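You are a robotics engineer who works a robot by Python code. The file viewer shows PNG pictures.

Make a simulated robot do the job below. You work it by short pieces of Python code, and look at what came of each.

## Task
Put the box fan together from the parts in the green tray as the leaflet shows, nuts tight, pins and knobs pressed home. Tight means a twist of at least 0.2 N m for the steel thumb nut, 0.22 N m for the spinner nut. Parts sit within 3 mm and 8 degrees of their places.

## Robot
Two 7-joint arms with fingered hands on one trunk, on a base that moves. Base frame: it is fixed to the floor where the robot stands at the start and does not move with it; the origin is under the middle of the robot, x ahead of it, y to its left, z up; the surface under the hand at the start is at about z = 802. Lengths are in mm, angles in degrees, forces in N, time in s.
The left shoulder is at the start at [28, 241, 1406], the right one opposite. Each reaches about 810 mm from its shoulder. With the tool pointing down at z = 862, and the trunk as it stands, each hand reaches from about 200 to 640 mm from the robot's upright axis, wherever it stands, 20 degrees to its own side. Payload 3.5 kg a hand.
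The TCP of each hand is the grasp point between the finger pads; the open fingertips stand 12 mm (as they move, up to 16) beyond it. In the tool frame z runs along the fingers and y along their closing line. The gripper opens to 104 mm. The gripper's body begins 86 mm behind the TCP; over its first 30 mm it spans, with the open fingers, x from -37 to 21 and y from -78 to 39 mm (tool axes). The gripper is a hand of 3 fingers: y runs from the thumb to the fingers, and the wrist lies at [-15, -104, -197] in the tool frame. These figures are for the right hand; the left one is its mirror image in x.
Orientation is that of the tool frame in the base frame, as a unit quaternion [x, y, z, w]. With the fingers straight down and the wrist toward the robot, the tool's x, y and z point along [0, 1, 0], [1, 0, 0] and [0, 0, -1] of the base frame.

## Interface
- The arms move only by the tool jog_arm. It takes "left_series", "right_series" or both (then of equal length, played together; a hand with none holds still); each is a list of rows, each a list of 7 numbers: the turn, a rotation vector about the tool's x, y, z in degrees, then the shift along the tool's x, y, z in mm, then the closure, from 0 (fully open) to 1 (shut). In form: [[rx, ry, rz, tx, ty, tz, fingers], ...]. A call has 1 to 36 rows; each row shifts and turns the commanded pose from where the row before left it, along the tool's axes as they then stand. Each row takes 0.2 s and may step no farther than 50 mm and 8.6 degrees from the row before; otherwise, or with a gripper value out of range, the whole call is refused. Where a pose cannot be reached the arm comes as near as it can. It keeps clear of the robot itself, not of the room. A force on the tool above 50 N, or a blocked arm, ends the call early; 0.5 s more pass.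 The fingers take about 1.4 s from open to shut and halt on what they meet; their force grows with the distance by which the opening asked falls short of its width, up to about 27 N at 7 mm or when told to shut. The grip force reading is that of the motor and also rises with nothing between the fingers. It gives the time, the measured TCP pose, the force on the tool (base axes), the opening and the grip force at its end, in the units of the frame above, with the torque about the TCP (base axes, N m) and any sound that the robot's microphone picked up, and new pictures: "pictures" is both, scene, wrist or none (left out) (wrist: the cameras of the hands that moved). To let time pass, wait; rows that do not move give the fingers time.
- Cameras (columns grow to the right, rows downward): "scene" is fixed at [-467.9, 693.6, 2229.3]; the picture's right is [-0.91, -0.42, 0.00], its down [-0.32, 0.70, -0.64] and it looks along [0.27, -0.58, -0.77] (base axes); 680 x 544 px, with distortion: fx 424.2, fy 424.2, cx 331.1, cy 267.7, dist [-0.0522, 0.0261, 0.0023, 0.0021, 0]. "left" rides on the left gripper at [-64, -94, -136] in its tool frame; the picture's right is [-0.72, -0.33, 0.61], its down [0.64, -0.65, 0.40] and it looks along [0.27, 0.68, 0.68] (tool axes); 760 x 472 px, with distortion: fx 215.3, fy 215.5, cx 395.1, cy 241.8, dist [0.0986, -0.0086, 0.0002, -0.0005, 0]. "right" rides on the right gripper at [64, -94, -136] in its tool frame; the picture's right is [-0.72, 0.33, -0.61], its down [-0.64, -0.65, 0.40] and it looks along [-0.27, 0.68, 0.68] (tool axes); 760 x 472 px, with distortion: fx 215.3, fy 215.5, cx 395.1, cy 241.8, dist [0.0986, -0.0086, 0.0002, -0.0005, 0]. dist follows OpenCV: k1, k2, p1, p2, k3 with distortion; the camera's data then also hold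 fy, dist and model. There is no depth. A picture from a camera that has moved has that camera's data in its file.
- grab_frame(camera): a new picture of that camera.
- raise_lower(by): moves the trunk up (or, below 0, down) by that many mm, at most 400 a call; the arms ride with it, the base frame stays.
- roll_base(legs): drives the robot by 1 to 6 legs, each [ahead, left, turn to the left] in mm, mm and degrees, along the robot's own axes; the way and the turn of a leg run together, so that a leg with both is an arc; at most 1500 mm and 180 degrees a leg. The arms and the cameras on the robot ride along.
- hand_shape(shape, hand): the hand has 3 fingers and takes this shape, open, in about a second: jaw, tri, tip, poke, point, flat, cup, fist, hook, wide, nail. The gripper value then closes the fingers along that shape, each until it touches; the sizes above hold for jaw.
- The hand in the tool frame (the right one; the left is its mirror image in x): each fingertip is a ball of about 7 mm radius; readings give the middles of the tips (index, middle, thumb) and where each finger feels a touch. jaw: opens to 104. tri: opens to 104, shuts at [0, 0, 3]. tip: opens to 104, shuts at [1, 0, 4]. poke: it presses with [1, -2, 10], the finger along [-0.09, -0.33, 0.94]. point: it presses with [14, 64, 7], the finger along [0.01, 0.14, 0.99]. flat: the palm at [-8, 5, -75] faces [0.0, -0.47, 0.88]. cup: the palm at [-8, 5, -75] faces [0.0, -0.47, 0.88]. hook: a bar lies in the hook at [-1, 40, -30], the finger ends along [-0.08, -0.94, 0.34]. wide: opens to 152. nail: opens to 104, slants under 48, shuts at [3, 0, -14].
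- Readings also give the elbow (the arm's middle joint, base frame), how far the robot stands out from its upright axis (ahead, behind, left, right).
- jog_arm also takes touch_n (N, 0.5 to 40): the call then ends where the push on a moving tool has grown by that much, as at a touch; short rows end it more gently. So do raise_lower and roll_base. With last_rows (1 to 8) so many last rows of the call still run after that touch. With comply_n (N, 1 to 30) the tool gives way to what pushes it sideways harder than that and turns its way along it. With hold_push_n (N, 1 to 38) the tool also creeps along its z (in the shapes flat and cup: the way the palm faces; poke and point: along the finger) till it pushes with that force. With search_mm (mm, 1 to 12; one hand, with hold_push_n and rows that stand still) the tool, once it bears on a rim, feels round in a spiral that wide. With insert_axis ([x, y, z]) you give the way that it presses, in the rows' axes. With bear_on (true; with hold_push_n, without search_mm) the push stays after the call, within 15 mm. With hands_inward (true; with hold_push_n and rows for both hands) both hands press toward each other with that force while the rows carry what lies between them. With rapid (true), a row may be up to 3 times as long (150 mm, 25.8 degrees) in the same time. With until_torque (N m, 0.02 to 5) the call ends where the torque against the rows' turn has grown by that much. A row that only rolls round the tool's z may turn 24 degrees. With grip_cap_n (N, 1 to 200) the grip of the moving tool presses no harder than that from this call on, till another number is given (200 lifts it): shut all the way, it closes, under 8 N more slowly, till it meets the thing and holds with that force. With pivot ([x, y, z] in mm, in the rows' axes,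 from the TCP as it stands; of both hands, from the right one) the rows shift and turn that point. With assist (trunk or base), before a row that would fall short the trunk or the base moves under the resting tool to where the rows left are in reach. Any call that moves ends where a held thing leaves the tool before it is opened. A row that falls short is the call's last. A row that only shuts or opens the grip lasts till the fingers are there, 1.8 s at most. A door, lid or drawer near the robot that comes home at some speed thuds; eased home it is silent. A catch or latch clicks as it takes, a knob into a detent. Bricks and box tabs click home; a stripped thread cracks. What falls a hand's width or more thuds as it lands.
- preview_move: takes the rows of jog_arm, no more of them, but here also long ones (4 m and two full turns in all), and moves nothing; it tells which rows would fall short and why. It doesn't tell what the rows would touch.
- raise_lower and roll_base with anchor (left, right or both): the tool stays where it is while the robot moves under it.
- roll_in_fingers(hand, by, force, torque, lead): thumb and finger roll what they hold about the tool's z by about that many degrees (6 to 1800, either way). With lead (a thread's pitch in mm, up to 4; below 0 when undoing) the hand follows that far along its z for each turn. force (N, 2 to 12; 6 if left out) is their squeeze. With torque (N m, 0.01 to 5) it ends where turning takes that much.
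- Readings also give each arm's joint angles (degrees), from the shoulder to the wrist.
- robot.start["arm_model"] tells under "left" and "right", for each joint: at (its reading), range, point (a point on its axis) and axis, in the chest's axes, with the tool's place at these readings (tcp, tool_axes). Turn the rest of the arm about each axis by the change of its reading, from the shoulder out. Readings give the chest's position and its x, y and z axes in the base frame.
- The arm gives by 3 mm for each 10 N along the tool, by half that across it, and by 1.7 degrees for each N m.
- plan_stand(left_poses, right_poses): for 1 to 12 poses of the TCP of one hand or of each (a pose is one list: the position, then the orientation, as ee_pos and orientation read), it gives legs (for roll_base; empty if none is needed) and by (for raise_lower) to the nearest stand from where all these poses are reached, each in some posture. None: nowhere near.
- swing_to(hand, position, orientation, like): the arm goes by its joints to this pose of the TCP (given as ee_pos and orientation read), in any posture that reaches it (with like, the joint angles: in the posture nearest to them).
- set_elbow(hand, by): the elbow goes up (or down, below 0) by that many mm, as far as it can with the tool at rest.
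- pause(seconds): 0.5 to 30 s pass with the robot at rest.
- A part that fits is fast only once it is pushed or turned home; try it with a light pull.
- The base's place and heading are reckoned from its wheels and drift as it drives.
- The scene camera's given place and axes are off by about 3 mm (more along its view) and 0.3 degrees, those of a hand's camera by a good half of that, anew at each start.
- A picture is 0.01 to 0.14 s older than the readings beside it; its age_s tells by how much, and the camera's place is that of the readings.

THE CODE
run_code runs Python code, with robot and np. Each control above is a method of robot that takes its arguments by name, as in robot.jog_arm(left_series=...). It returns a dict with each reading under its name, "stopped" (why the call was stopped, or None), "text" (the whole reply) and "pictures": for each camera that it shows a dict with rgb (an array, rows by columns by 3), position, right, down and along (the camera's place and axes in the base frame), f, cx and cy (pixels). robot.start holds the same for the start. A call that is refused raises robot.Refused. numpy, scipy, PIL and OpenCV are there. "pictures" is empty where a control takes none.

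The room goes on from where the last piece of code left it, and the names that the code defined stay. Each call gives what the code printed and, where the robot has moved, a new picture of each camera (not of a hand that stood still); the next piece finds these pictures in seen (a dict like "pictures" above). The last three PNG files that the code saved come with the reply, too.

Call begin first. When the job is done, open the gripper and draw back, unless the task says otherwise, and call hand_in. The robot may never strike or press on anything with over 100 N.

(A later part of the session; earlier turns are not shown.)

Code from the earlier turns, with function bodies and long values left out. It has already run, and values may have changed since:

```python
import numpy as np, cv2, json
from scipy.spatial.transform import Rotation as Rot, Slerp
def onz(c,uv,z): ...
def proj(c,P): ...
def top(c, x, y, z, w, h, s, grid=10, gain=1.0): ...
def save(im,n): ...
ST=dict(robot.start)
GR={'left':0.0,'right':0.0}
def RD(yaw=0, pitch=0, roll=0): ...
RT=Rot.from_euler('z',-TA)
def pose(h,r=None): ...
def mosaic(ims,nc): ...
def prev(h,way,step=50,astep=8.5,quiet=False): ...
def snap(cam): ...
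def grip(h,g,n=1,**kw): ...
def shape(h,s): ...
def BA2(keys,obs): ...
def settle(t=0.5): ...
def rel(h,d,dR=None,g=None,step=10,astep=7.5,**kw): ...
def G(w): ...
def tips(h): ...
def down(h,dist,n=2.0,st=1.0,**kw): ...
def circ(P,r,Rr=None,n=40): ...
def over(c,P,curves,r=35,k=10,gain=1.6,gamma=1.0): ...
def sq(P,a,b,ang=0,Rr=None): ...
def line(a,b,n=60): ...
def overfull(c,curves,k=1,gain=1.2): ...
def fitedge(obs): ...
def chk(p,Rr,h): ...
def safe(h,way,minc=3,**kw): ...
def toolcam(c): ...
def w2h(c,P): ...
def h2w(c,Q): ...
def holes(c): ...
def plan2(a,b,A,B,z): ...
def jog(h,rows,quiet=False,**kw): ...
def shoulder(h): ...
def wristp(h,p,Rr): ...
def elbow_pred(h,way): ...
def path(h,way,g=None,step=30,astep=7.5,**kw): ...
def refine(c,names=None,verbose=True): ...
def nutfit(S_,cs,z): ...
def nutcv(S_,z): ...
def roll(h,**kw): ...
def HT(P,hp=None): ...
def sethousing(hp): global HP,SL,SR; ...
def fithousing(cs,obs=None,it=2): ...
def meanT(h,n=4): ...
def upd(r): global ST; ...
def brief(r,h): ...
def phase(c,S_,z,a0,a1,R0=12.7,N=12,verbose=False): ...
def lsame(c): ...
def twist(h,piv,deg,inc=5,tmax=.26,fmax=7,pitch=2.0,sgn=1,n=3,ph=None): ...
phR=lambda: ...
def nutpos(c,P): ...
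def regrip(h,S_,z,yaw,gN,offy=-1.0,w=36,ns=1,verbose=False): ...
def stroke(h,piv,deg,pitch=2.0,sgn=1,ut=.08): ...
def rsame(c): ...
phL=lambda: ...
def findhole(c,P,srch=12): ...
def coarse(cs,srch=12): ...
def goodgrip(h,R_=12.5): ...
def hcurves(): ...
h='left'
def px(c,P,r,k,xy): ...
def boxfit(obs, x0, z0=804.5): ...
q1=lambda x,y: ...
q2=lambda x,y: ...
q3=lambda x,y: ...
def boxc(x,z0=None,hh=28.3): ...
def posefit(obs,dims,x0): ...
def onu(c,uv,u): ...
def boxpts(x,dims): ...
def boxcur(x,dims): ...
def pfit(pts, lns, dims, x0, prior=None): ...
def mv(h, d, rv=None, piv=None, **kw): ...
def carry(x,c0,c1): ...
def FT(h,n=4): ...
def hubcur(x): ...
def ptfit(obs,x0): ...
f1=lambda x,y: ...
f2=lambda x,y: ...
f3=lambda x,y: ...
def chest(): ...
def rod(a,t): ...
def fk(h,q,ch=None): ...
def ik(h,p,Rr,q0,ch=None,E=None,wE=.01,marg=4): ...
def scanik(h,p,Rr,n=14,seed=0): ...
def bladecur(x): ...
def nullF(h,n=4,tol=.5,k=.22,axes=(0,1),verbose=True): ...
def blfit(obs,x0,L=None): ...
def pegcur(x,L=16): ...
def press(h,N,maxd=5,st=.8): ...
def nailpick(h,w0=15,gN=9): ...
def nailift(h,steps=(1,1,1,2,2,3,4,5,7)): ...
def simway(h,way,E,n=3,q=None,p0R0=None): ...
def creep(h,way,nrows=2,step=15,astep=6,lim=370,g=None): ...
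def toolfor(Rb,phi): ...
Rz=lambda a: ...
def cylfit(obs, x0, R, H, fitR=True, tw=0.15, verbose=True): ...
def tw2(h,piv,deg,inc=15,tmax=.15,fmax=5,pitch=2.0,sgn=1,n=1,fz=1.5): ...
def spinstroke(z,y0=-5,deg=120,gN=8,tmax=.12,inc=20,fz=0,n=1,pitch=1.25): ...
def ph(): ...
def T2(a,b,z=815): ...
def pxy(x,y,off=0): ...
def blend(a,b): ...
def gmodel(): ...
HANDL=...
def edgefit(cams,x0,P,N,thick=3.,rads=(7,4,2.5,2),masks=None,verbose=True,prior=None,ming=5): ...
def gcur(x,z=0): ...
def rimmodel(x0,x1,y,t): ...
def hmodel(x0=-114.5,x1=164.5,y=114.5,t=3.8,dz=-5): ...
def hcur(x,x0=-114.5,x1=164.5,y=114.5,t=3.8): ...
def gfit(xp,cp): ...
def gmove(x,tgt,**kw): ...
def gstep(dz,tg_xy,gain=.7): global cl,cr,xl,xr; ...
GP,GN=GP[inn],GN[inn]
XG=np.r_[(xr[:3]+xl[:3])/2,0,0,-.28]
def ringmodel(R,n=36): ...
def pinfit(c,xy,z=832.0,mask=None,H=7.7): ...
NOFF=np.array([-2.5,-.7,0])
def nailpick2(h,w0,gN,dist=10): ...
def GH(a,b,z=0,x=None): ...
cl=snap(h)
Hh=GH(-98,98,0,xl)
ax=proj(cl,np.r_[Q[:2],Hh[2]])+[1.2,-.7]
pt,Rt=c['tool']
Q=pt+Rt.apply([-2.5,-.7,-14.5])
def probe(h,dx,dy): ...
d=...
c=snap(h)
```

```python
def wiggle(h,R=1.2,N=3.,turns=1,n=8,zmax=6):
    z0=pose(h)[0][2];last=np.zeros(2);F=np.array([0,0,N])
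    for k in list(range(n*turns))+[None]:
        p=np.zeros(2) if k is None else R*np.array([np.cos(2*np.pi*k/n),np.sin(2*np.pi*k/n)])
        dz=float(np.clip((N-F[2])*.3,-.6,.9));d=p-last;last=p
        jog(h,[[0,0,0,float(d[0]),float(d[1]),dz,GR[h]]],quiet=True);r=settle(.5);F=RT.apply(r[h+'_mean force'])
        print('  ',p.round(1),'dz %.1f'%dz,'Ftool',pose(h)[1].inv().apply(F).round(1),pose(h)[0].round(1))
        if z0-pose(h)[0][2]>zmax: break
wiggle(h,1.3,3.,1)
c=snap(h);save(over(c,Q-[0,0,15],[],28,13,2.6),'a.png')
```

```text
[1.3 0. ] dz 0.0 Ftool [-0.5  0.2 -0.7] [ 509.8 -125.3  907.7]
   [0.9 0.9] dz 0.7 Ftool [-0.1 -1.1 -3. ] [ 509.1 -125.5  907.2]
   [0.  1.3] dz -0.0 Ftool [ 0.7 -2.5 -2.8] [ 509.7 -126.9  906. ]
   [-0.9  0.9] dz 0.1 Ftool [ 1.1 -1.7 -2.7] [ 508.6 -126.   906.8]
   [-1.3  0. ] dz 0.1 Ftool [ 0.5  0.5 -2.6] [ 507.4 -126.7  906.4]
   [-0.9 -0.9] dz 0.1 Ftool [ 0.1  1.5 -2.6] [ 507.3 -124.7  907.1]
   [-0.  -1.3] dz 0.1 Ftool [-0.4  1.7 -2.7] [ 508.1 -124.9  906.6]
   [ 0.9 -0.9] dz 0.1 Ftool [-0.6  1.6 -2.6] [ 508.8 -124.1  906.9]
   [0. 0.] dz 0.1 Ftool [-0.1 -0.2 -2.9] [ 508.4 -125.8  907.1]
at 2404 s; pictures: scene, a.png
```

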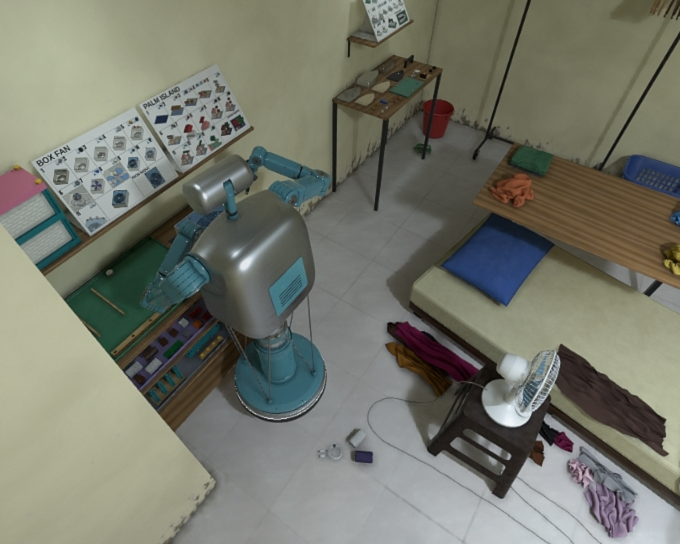

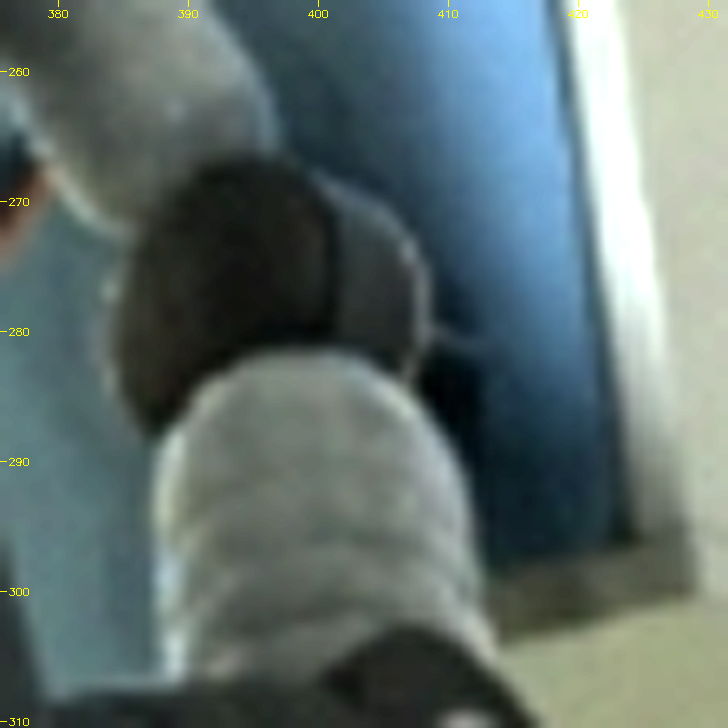

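```python
grip(h,1.0,2,grip_cap_n=11);tips(h)
for i in range(9):
    jog(h,[[0,0,0,0,0,.7,1.0]],quiet=True);r=settle(.6);F=RT.apply(r[h+'_mean force'])
    print('  F',F.round(1),pose(h)[0].round(1),r['left_grip_width'],r['left_grip_force'],r.get('left_touch'))
    if F[2]>8 or np.hypot(F[0],F[1])>3: break
c=snap(h);save(over(c,Q-[0,0,15],[],28,13,2.6),'a.png')
```

```text
t2404.6 left p [ 508.4 -125.9  907. ] yaw -70.1 z [-0.001, -0.002, -1.0] F [-0.2  0.1  2.6] T [-0.02  0.03  0.01] w 12.9 gf 11.2 el [463. 220. 965.] touch [[-2.5, 7.4, -11.2], None, [-1.5, -9.6, -12.3]] 
  tips [[-3.1, 12.9, -13.5], [9.5, -2.1, -58.0], [-3.0, -15.5, -15.1]]
  F [ 0.2 -0.   2.7] [ 508.4 -126.7  906. ] 12.8 11.1 [[-1.9, 7.8, -11.1], None, [-1.6, -8.8, -12.4]]
  F [0.9 0.1 2.7] [ 508.4 -126.7  906. ] 12.6 10.7 [[-1.8, 7.4, -11.5], None, [-2.0, -9.1, -11.7]]
  F [0.4 0.5 3.5] [ 509.3 -126.   904.7] 12.6 11.3 [[-1.6, 7.5, -11.2], None, [-1.5, -8.6, -11.9]]
  F [0.4 0.2 3.2] [ 508.5 -125.6  904.7] 12.6 11.0 [[-1.9, 8.6, -11.0], None, [-2.2, -9.6, -12.3]]
  F [0.4 0.4 3.7] [ 507.8 -125.7  904. ] 12.6 10.8 [[-1.6, 8.2, -12.0], None, [-1.5, -8.8, -12.0]]
  F [-0.1 -0.2  3. ] [ 509.6 -126.5  901.8] 12.6 11.5 [[-2.1, 8.1, -11.3], None, [-2.5, -8.3, -12.1]]
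  F [ 0.2 -0.2  3.2] [ 509.6 -126.5  901.7] 12.6 11.0 [[-1.7, 8.3, -10.7], None, [-1.7, -9.3, -12.5]]
  F [-0.   0.7  4.7] [ 509.6 -126.5  901.6] 12.6 10.9 [[-2.2, 7.6, -11.7], None, [-1.9, -8.2, -11.9]]
  F [-0.3  0.3  5.4] [ 507.3 -126.4  900.8] 12.6 11.4 [[-1.5, 7.8, -10.9], None, [-1.9, -9.4, -12.3]]
at 2414 s; pictures: scene, left, a.png
```

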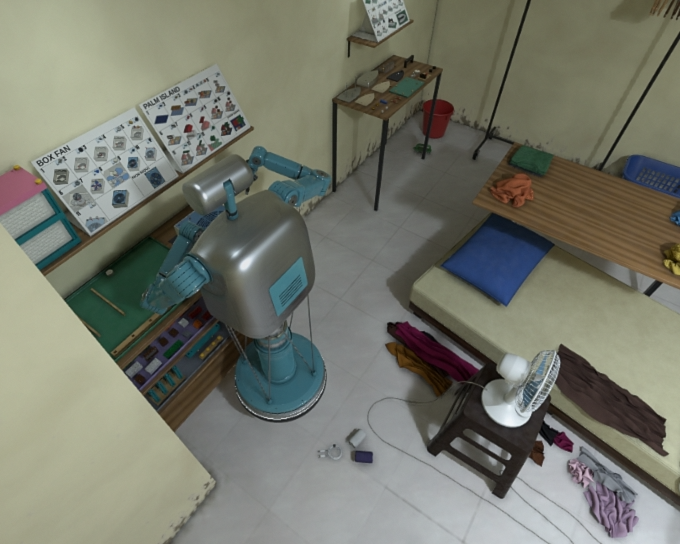

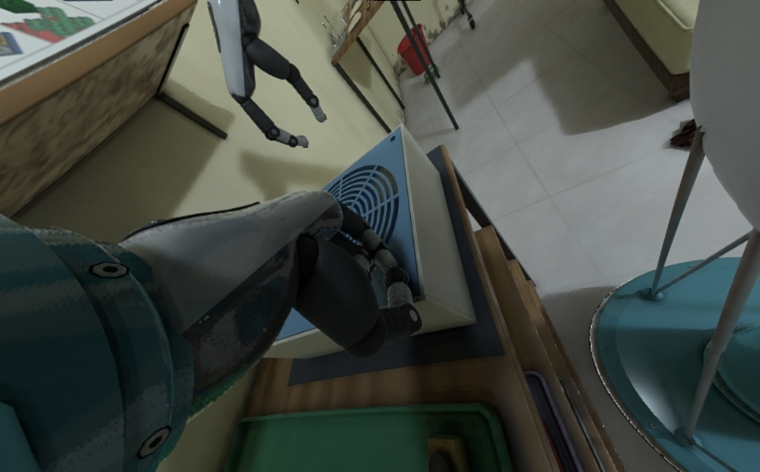

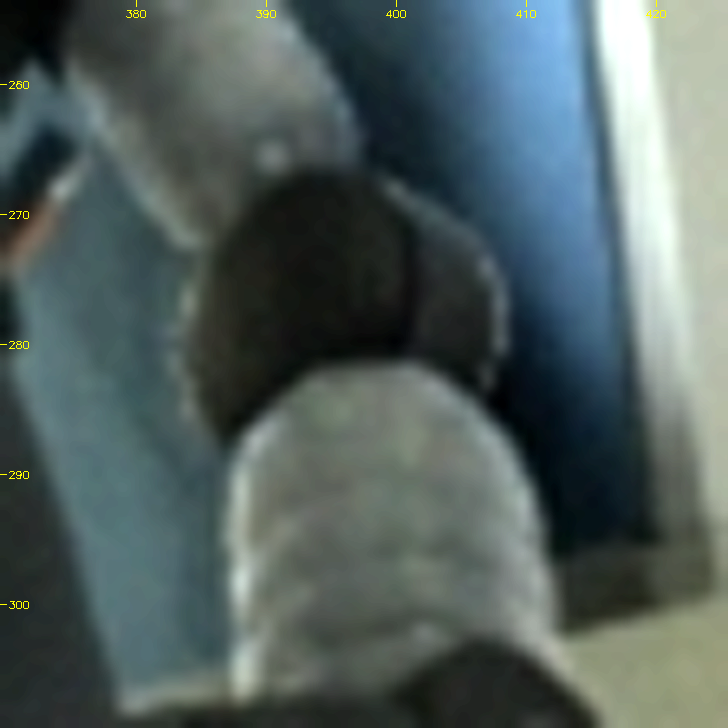

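```python
def pushin(h,n,fmax=8.5,st=.8):
    for i in range(n):
        jog(h,[[0,0,0,0,0,st,GR[h]]],quiet=True);r=settle(.5);F=RT.apply(r[h+'_mean force'])
        print('  F',F.round(1),pose(h)[0].round(1),r[h+'_grip_width'],r[h+'_grip_force'],r.get(h+'_touch'))
        if F[2]>fmax or np.hypot(F[0],F[1])>3.5: break
    return F
F=pushin(h,10)
c=snap(h);save(over(c,Q-[0,0,20],[],28,13,2.6),'a.png')
```

```text
F [-0.1 -0.2  5.2] [ 507.3 -126.4  900.7] 12.6 10.8 [[-1.8, 8.1, -10.4], None, [-1.9, -9.7, -11.9]]
  F [-0.2  0.2  6.4] [ 507.3 -126.4  900.3] 12.7 11.2 [[-2.3, 8.0, -10.6], None, [-2.5, -9.7, -12.1]]
  F [-0.3  0.7  8.6] [ 508.7 -126.1  901.2] 12.9 11.5 [[-2.5, 7.4, -9.8], None, [-1.7, -9.1, -11.4]]
at 2416 s; pictures: scene, a.png
```

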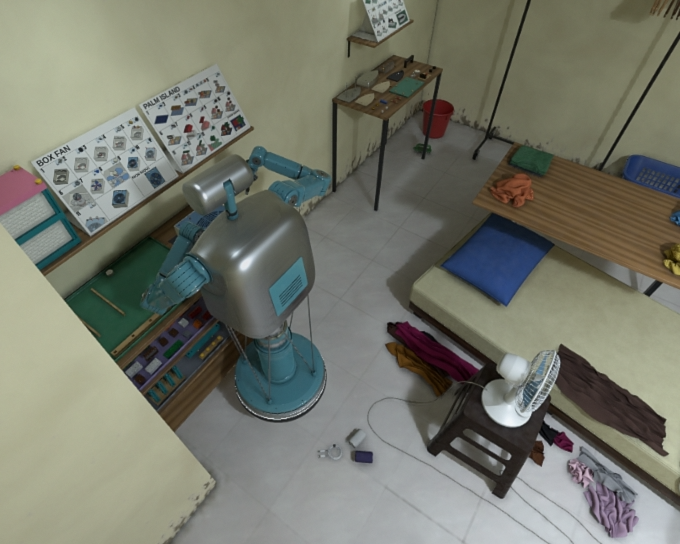

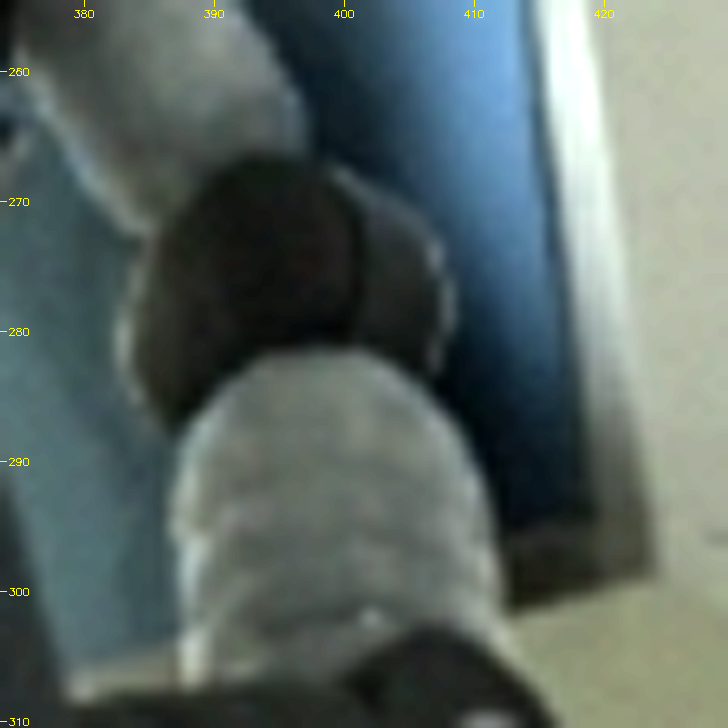

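```python
jog(h,[[0,0,0,0,0,-1.2,1.0]]*2,quiet=True)
grip(h,G(28),1,grip_cap_n=7,quiet=True)
rel(h,[0,0,45],step=8,quiet=True)
r=shape(h,'poke');print(r['text'][:1500]);tips(h)
def Rpoke(h,yaw,frac=1.0):
    sx=1 if h=='right' else -1
    f=np.array([-.09*sx,-.33,.94]);f/=np.linalg.norm(f);R0=RD(yaw);a=R0.apply(f);b=np.array([0,0,-1.])
    ax=np.cross(a,b);return Rot.from_rotvec(ax/np.linalg.norm(ax)*np.arccos(a@b)*frac)*R0
def POKE(h): return np.array([1 if h=='right' else -1,-2,10.])
Rq=Rpoke(h,-70);Hh=GH(-98,98)
way=[(np.r_[Hh[:2],930]-Rq.apply(POKE(h)),Rq)]
print(prev(h,way));path(h,way,step=8);tips(h)
settle(.6);cl=snap(h)
pt,Rt=cl['tool'];Pk=pt+Rt.apply(POKE(h));print(Pk)
x=pinfit(cl,Hh[:2],z=915.5)
save(mosaic([over(cl,x[:3],[circ(x[:3],8.5),circ(x[:3]-[0,0,7.7],8.5),circ(Pk,2),circ(Hh,4.5)],35,11,2.2),overfull(cl,[],1.5,1.3)],2),'a.png')
```

```text
time_s: 2421.3
left_ee_pos: [477.8, -216.7, 943.1]
left_orientation: [0.997, 0.083, 0.0, 0.001]
left_contact_force: [-0.1, -0.6, -0.1]
left_wrist_torque: [-0.01, 0.01, 0.03]
left_grip_width: 0.0
left_grip_force: 0.1
left_shape: poke
left_fingertips: [[-2.4, 5.2, 3.6], [8.9, -2.9, -40.7], [-11.4, 1.9, -37.8]]
left_joint angles: [53.1, 9.9, -61.5, 127.2, 43.9, -92.6, 19.6]
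left_elbow: [512.3, 119.6, 984.6]
right_ee_pos: [541.5, -527.3, 950.5]
right_orientation: [0.613, 0.79, -0.001, -0.002]
right_contact_force: [0.0, -0.9, 1.0]
right_wrist_torque: [-0.02, 0.0, 0.02]
right_grip_width: 31.1
right_grip_force: 0.1
right_shape: tri
right_fingertips: [[9.2, 23.6, 4.0], [-10.1, 22.9, 3.8], [-0.5, -24.3, 3.0]]
right_joint angles: [10.2, 63.5, 7.1, 121.2, 70.0, -74.2, 1.6]
right_elbow: [187.1, -614.8, 1058.4]
trunk travel left (down, up): [-284.0, 470.0]
robot x, y, heading: [175.2, -91.3, -10.5]
stands out: [501.0, 240.0, 342.0, 587.0]
chest position: [224.9, -101.7, 1190.7]
chest axes: [[0.9737, -0.1798, -0.1402], [0.1815, 0.9834, 0.0], [0.1378, -0.0254, 0.9901]]
stops so far: 1
  tips [[-2.4, 5.2, 3.6], [8.9, -2.9, -40.7], [-11.4, 1.9, -37.8]]
True
t2422.4 left p [ 505.1 -123.2  939.9] yaw -69.2 z [0.031, -0.34, -0.94] F [0.3 0.2 0.2] T [-0.03  0.   -0.01] w 0.0 gf 0.1 el [421. 276. 949.]  
  tips [[-2.2, -0.5, 2.3], [9.1, -4.1, -47.2], [-7.1, -2.8, -40.8]]
[ 502.81 -125.59  930.03]
fit [ 504.32 -124.39  915.5 ] rot [0. 0. 0.] n [46] med 0.20
at 2423 s; pictures: scene, left
```

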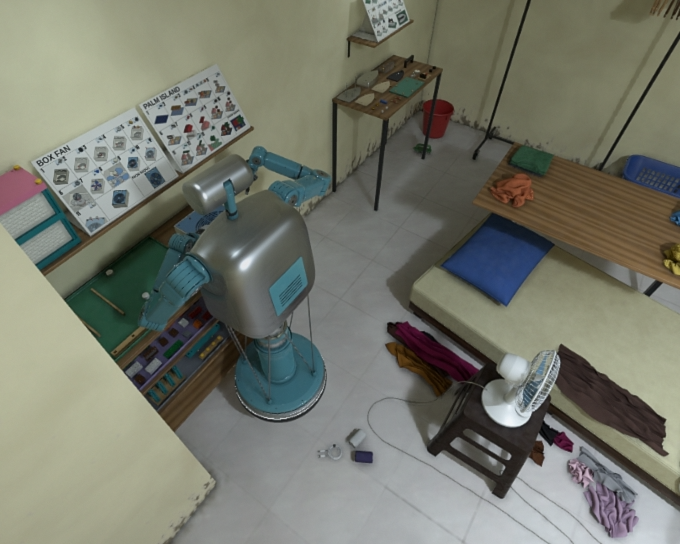

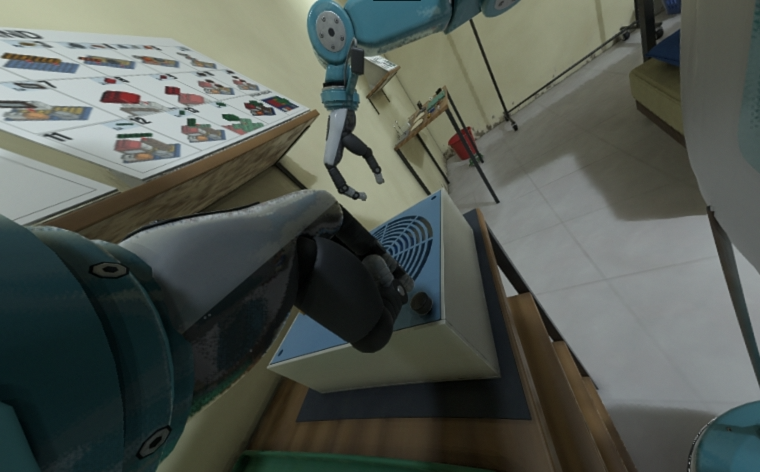

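```python
def pokehome(h,fmax=24,n=22,st=.9,zstop=None):
    hist=[]
    for i in range(n):
        R0=pose(h)[1];F=hist[-1][1] if hist else np.zeros(3)
        lat=np.r_[np.clip(F[:2]*.08,-.3,.3),0]*(np.hypot(F[0],F[1])>1.5)
        d=R0.inv().apply(np.array([0,0,-st])+lat)
        jog(h,[[0,0,0,*map(float,d),GR[h]]],quiet=True);r=settle(.5);F=RT.apply(r[h+'_mean force'])
        p,Rr=pose(h);t=p+Rr.apply(r[h+'_fingertips'][0]);hist.append((t,F))
        print('  F',F.round(1),'tcp',p.round(1),'tip',t.round(1),r.get(h+'_touch'))
        if F[2]>fmax or np.hypot(F[0],F[1])>5.5: break
    return hist
rel(h,[1.3,0,-10],step=3,quiet=True)
down(h,9,2.5,.8)
hist=pokehome(h)
c=snap(h);save(over(c,np.r_[Hh[:2],908],[circ(np.r_[Hh[:2],901.5],8.5),circ(np.r_[Hh[:2],909.2],8.5)],35,11,2.2),'a.png')
```

```text
t2426.9 left p [ 505.6 -124.7  926.8] yaw -69.2 z [0.029, -0.339, -0.94] F [-0.4  1.   1.2] T [ 0.   -0.02 -0.02] w 0.0 gf 0.0 el [415. 277. 947.] touch [[-3.4, 1.6, 10.1], None, None] STOP:stopped in row 11 (left hand): the force on the tool changed by as much as was asked; the commanded pose now l
  F [-0.7 -0.3  2.3] tcp [ 505.3 -125.1  924.4] tip [ 502.8 -126.8  922.5] [[-3.3, 1.4, 10.1], None, None]
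  F [-1.2  0.7  5.2] tcp [ 507.4 -123.4  925.9] tip [ 505.3 -126.8  923.8] [[-2.1, 3.0, 9.6], None, None]
  F [-0.6 -0.   4.8] tcp [ 507.5 -123.6  925.9] tip [ 505.4 -127.   923.8] [[-2.7, 3.1, 9.9], None, None]
  F [-0.3 -0.2  6.9] tcp [ 506.1 -125.8  925.7] tip [ 504.8 -127.9  922.7] [[-2.1, 2.7, 10.2], None, None]
  F [-0.1 -0.2  8.2] tcp [ 506.  -125.9  925.5] tip [ 504.7 -128.4  923.3] [[-0.8, 3.0, 10.2], None, None]
  F [ 0.2 -0.  10.1] tcp [ 506.2 -125.7  924.8] tip [ 504.8 -128.2  922.6] [[-0.1, 3.8, 10.4], None, None]
  F [ 0.  -0.7 10.6] tcp [ 506.  -125.3  924.9] tip [ 504.6 -127.8  922.7] [[-0.5, 3.1, 9.6], None, None]
  F [ 1.4 -3.3 11.4] tcp [ 507.  -127.   923.9] tip [ 502.2 -121.7  921.3] [[-2.2, -6.1, 8.3], None, None]
  F [ 1.2 -2.8 11.6] tcp [ 507.  -126.7  922.9] tip [ 501.4 -121.4  921.4] [[-1.6, -5.1, 7.6], None, None]
    !! heard: snap
  F [ 1.2 -1.3 10.8] tcp [ 506.8 -126.2  921.8] tip [ 500.6 -121.1  920.1] [[0.7, -6.2, 7.2], None, None]
  F [ 0.7 -1.  10.1] tcp [ 505.5 -126.1  920.8] tip [ 498.8 -120.   918.7] [[-4.2, -6.9, 7.2], None, None]
  F [-0.5 -0.6 10.9] tcp [ 506.2 -126.1  921. ] tip [ 500.6 -120.8  920.1] [[-3.2, -6.5, 6.7], None, None]
  F [-0.4 -0.6 11.5] tcp [ 506.1 -125.9  920.7] tip [ 499.6 -120.8  920.1] [[-3.0, -5.6, 7.1], None, None]
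  F [ 0.7 -1.5 13.6] tcp [ 506.5 -126.4  920.9] tip [ 500. -121.  919.] [[-2.5, -6.8, 6.1], None, None]
  F [ 0.9 -1.7 16.4] tcp [ 506.5 -126.4  921. ] tip [ 500.  -121.   919.1] [[-3.5, -7.4, 7.5], None, None]
  F [ 0.7 -1.2 17.9] tcp [ 505.7 -126.4  920.5] tip [ 499.2 -120.9  918.6] [[-1.9, -6.2, 6.7], None, None]
  F [ 0.2 -0.7 19.1] tcp [ 506.8 -125.2  920. ] tip [ 500.4 -120.7  918.6] [[-3.0, -6.4, 6.6], None, None]
  F [ 0.7 -1.2 19. ] tcp [ 506.8 -125.2  920. ] tip [ 500.2 -119.8  918.8] [[-3.0, -7.4, 7.2], None, None]
  F [ 0.9 -2.  22. ] tcp [ 507.3 -126.1  920. ] tip [ 500.8 -120.1  918.6] [[-3.0, -7.1, 7.3], None, None]
  F [ 0.9 -1.2 23.4] tcp [ 507.4 -126.1  919.8] tip [ 500.9 -120.1  918.4] [[-2.9, -7.2, 7.4], None, None]
  F [ 1.  -1.1 25.8] tcp [ 507.2 -125.9  920. ] tip [ 500.8 -119.9  918.5] [[-3.3, -7.0, 7.9], None, None]
at 2449 s; pictures: scene, left, a.png
```

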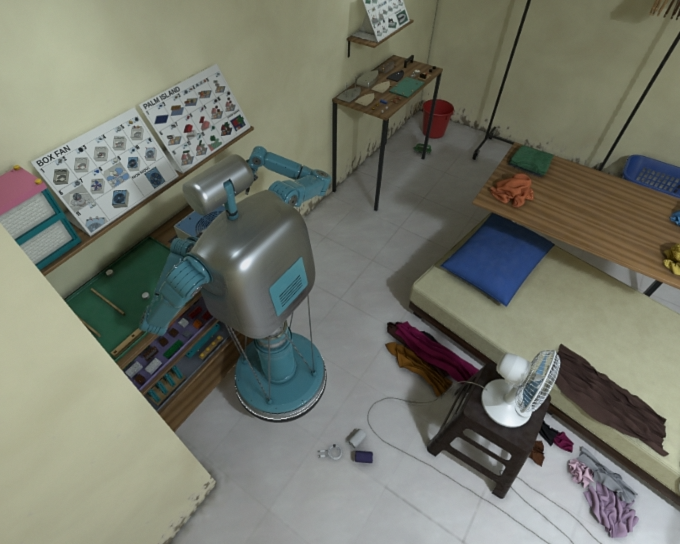

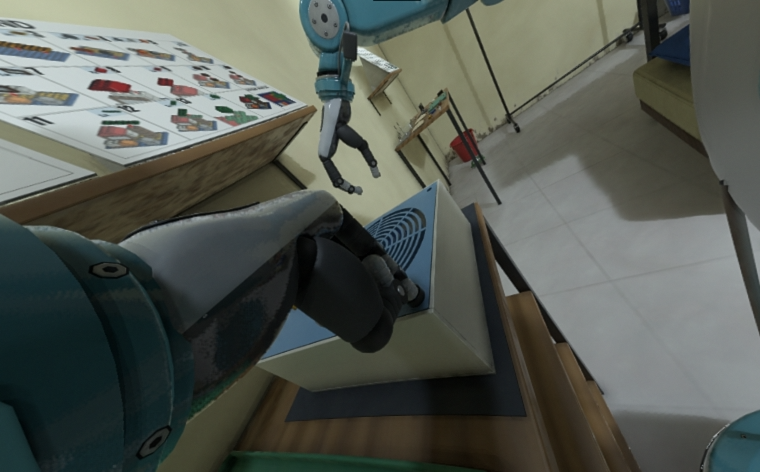

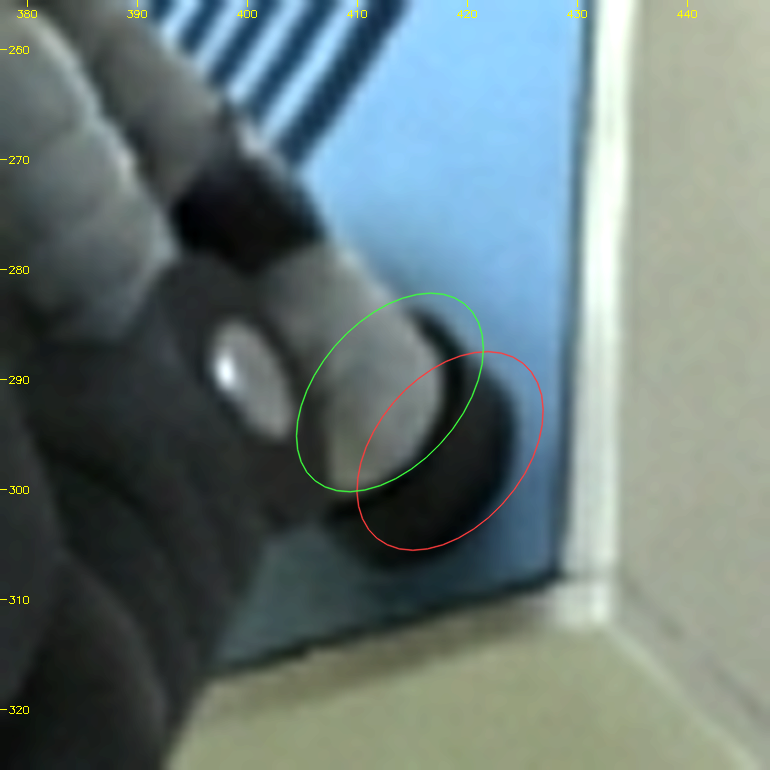

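```python
rel(h,[0,0,14],step=2,quiet=True);rel(h,[15,25,18],step=8,quiet=True)
settle(.6);cl=snap(h)
xl=edgefit([cl],XG,GP,GN,None,rads=(5,3,2,1.5),masks=[HANDL],prior=np.array([3,3,1,.3,.3,1]))
Hh=GH(-98,98,0,xl);print(Hh)
save(over(cl,Hh+[0,0,4],[circ(Hh,8.5),circ(Hh+[0,0,7.7],8.5),sq(GH(25,0,0,xl),135.2,110.2,xl[5])],30,13,2.2),'a.png')
```

```text
fit [ 600.92 -222.72  904.21] rot [-2.21 -0.18 -1.12] n [67] med 0.38
[ 504.86 -122.9   900.09]
at 2453 s; pictures: scene, left, a.png
```

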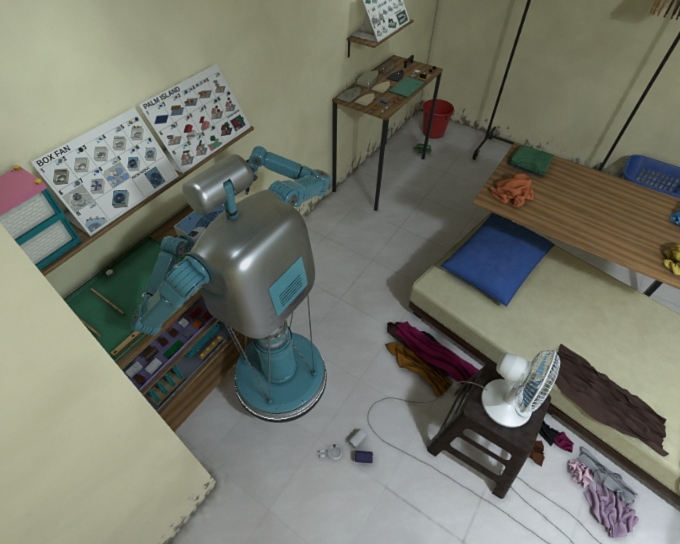

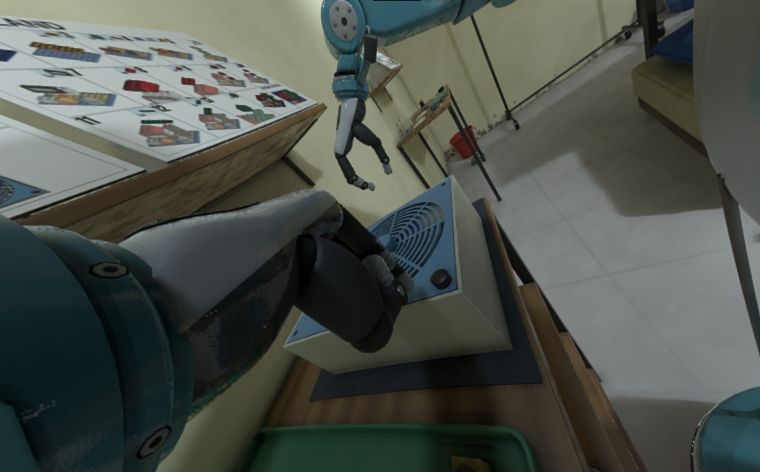

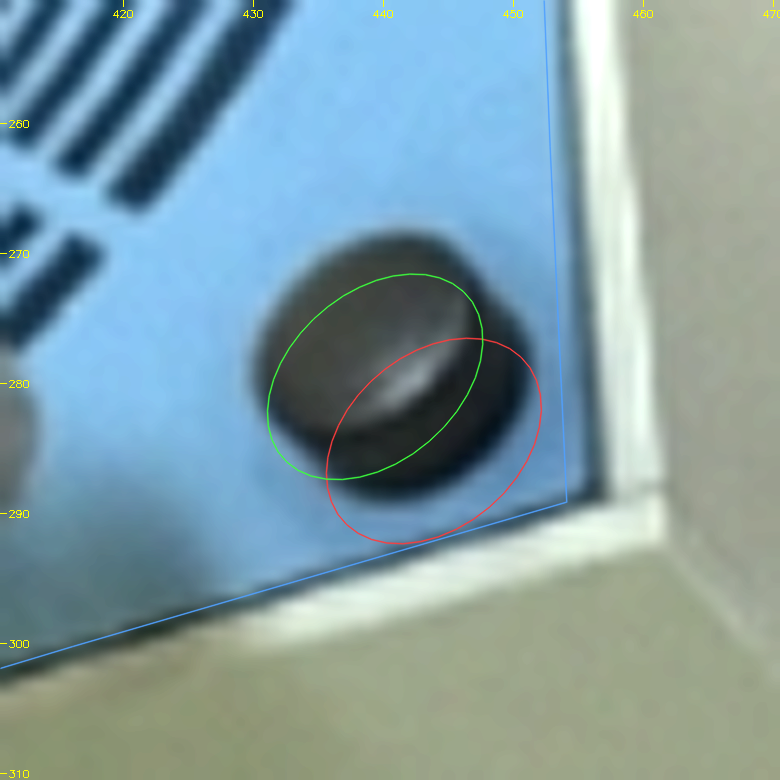

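```python
ca=cl
way=[((560,-150,945),RD(-60))];print(prev(h,way));path(h,way,step=12)
settle(.6);cb=snap(h)
way=[((540,-200,940),RD(-110))];print(prev(h,way));path(h,way,step=12)
settle(.6);cc=snap(h)
for c in (ca,cb,cc): print(c['position'].round())
save(mosaic([top(c,505,-128,901.3,50,50,12,10,1.6) for c in (ca,cb,cc)],3),'a.png')
```

```text
True
t2454.7 left p [ 560.9 -151.2  945. ] yaw -60.0 z [-0.006, -0.0, -1.0] F [-0.6  0.4  0.1] T [ 0.   -0.01  0.02] w 0.0 gf 0.1 el [495. 185. 997.]  
True
t2457.1 left p [ 540.8 -200.1  939.8] yaw -109.9 z [0.006, 0.002, -1.0] F [ 0.8  0.3 -0.3] T [-0.03 -0.03 -0.06] w 0.0 gf 0.0 el [ 524.  147. 1041.]  
[ 425.    7. 1040.]
[ 459. -101. 1081.]
[ 511.  -90. 1075.]
at 2458 s; pictures: scene, left, a.png
```

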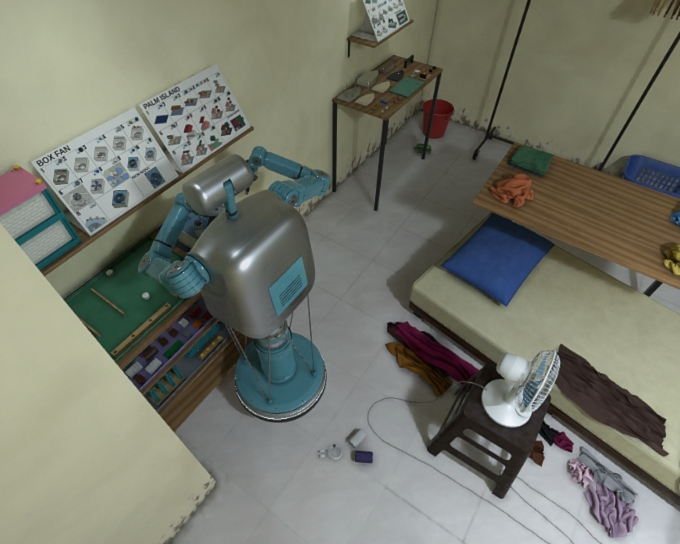

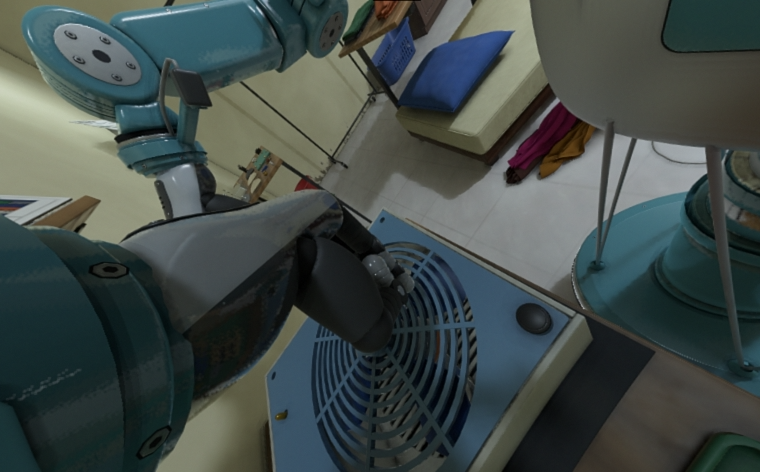

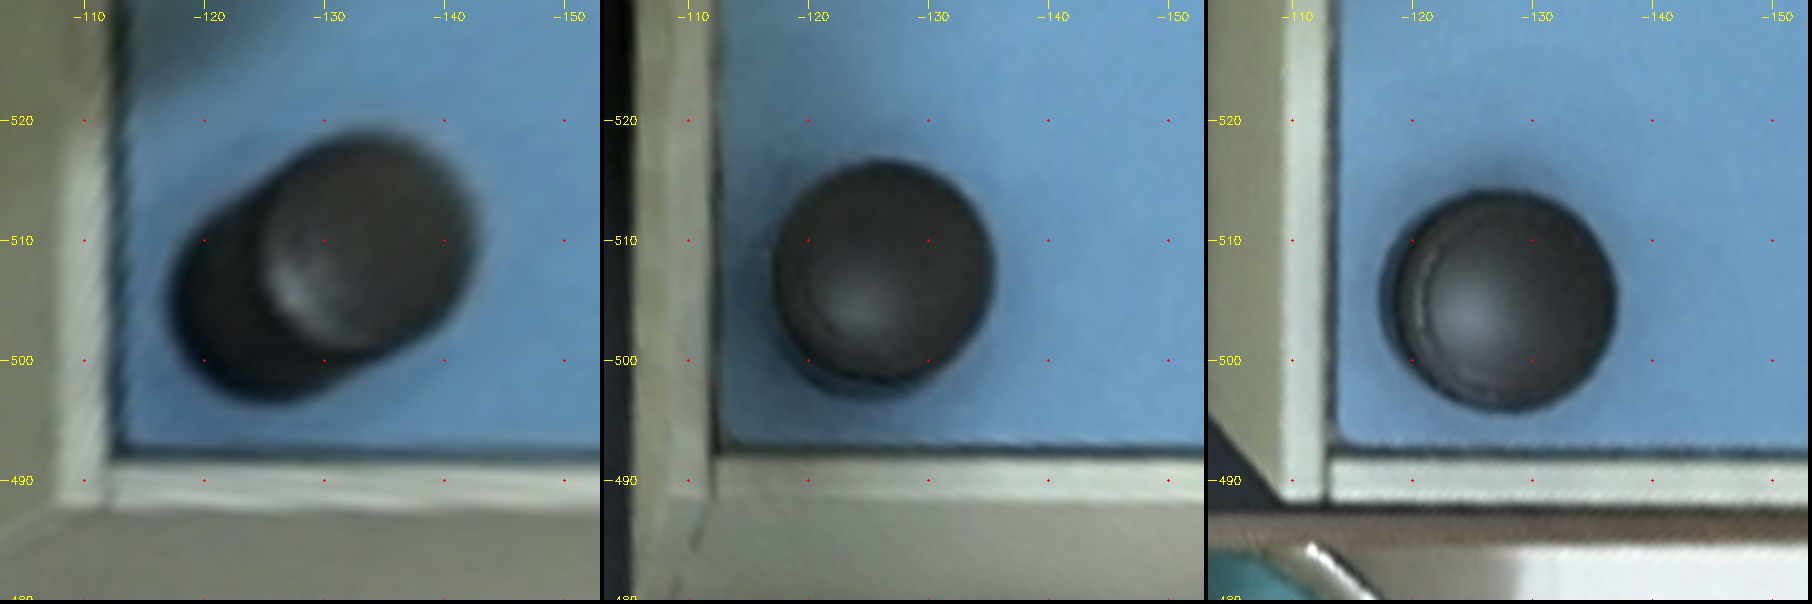

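```python
def lowelbow(zmax=965):
    E=RT.apply(ST['left_elbow'])
    if E[2]>zmax+12: upd(robot.set_elbow(hand='left',by=float(zmax-E[2])));print('  elbow',RT.apply(ST['left_elbow']).round())
THUMBN=np.array([(385,312),(388,292),(400,287),(412,292),(418,310)],np.int32)
def topin(v,yaw=-58):
    Rq=RD(yaw);P=np.array([536.3,v])
    creep(h,[((555,-70,945),RD(-70))],8,20,7,378);lowelbow(975)
    shape(h,'nail');grip(h,G(28),1,grip_cap_n=4,quiet=True)
    way=[(np.r_[P+[8,0],900],Rq),(np.r_[P,850]-Rq.apply(NOFF),Rq),(np.r_[P,833]-Rq.apply(NOFF),Rq)]
    assert prev(h,way);creep(h,way,5,16,6,372)
    settle(.6);c=snap(h);x=pinfit(c,P,mask=THUMBN)
    save(over(c,x[:3],[circ(x[:3],8.5),circ(x[:3]-[0,0,7.7],8.5)],30,12,1.8),'a.png')
    return c,x
c,x=topin(67.3)
```

```text
[554. -71. 944.] el [ 487.  275. 1012.] [ 57.  23. -57. 126.  55. -84.  13.]
  elbow [461. 245. 975.]
   [549.  -0. 922.] el [423. 314. 969.] [ 40.  29. -42. 134.  51. -90.   6.]
   [543.  68. 902.] el [364. 371. 980.] [ 28.  42. -33. 139.  53. -82.   3.]
   [539.  71. 842.] el [326. 377. 966.] [ 19.  44. -36. 134.  46. -72.  -2.]
   lowered [300. 327. 922.]
   [539.  69. 835.] el [291. 328. 924.] [ 10.  31. -23. 133.  42. -82. -14.]
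fit [536.78  66.65 832.  ] rot [ 0.  0. -0.] n [37] med 0.24
at 2470 s; pictures: scene, left, a.png
```

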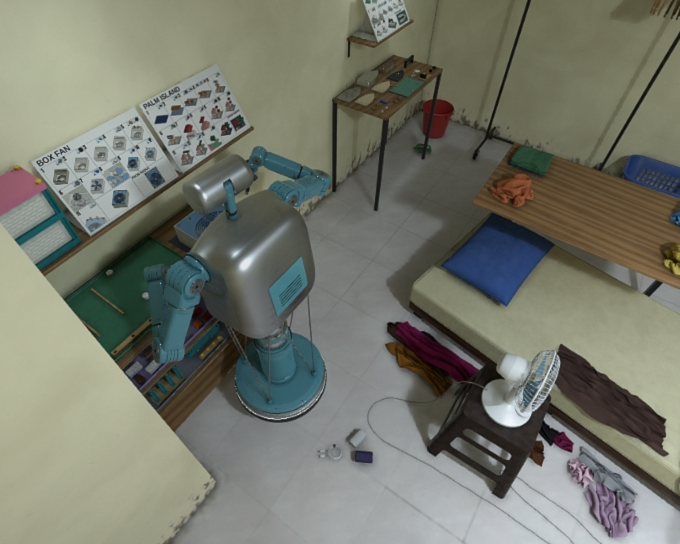

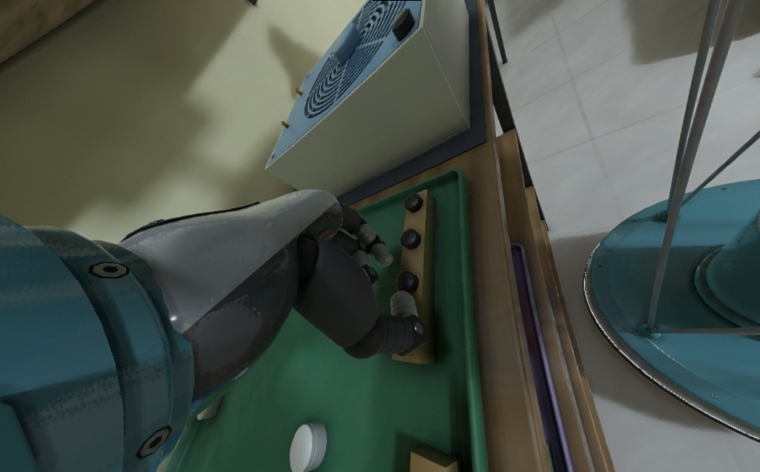

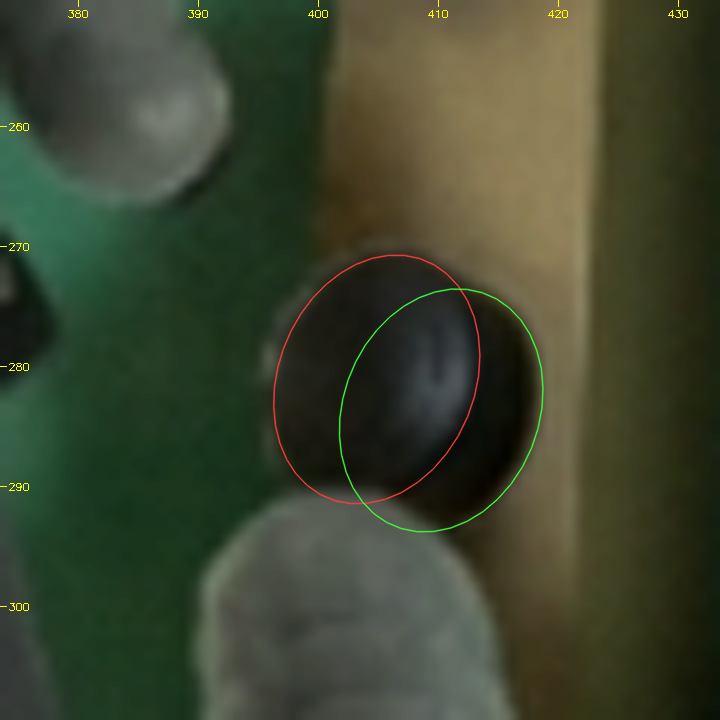

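```python
def pickpin(h,c,x,off):
    pt,Rt=c['tool'];d=np.r_[x[:2],824]-Rt.apply(off)-pt;print(d)
    rel(h,d,step=3,quiet=True)
    nailpick2(h,24,7)
    t=ST.get(h+'_touch');assert t and t[0] and t[2] and 10<ST[h+'_grip_width']<16
    ok=nailift(h,(1.5,2.5,4,6,7,9));tips(h)
    c=snap(h);pt,Rt=c['tool'];Q=pt+Rt.apply([off[0],off[1],-14.5])
    save(over(c,Q-[0,0,12],[circ(Q,8.5),circ(Q-[0,0,7.7],8.5),circ(Q-[0,0,24],3.7)],28,13,2.2),'a.png');return ok
ok=pickpin(h,c,x,NOFF)
```

```text
[  0.76  -2.53 -10.04]
t2475.0 left p [538.8  67.3 817.4] yaw -57.8 z [0.001, 0.003, -1.0] F [-0.2  0.1  1. ] T [-0.02 -0.01  0.02] w 24.1 gf 0.1 el [288. 326. 921.] touch [[-5.3, 14.9, -7.1], None, None] STOP:stopped in row 12 (left hand): the force on the tool changed by as much as was asked; the commanded pose now l
t2477.0 left p [538.6  67.2 817.4] yaw -57.8 z [-0.001, 0.004, -1.0] F [0.2 0.2 0.5] T [ 0.02  0.01 -0.06] w 13.0 gf 4.8 el [288. 326. 921.] touch [[-2.8, 8.9, -11.9], None, [-2.2, -9.8, -14.1]] 
  tips [[-3.3, 13.1, -14.4], [9.4, -4.0, -53.9], [-2.8, -16.1, -15.2]]
   F [ 0.07 -0.15  0.55] p [538.6  67.2 817.4]
t2478.4 left p [538.7  67.1 817.7] yaw -57.8 z [0.001, 0.003, -1.0] F [-0.1  0.1  1.1] T [-0.02  0.03  0.  ] w 12.1 gf 6.6 el [288. 326. 921.] touch [[-2.4, 7.8, -11.4], None, [-3.3, -9.5, -14.2]] 
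  tips [[-2.8, 13.0, -12.8], [8.3, -3.8, -57.8], [-3.2, -14.4, -15.1]]
   F [ 0.26 -0.16  1.24] p [538.7  67.1 817.7]
   z 818.8 F [-0.2 -0.2 -0.2] w 12.0 [[-1.0, 7.4, -12.3], None, [-2.9, -10.5, -14.1]]
   z 821.1 F [0.1 0.4 0.4] w 12.0 [[-1.5, 8.4, -12.8], None, [-3.3, -10.7, -13.8]]
   z 824.3 F [-0.2 -0.3 -0. ] w 12.5 [[-1.7, 8.5, -11.0], None, [-3.0, -10.7, -15.0]]
   z 830.2 F [-0.1 -0.3 -0.1] w 12.4 [[-1.9, 7.8, -11.2], None, [-3.3, -9.9, -14.6]]
   z 837.9 F [ 0.2 -0.4  0.2] w 12.4 [[-2.0, 8.3, -11.0], None, [-2.2, -10.5, -13.4]]
   z 847.9 F [ 0.1 -0.3  0.1] w 12.5 [[-2.1, 8.1, -10.9], None, [-3.7, -9.9, -14.2]]
  tips [[-2.8, 12.1, -14.6], [8.4, -1.8, -57.9], [-3.1, -15.3, -14.6]]
at 2488 s; pictures: scene, left, a.png
```

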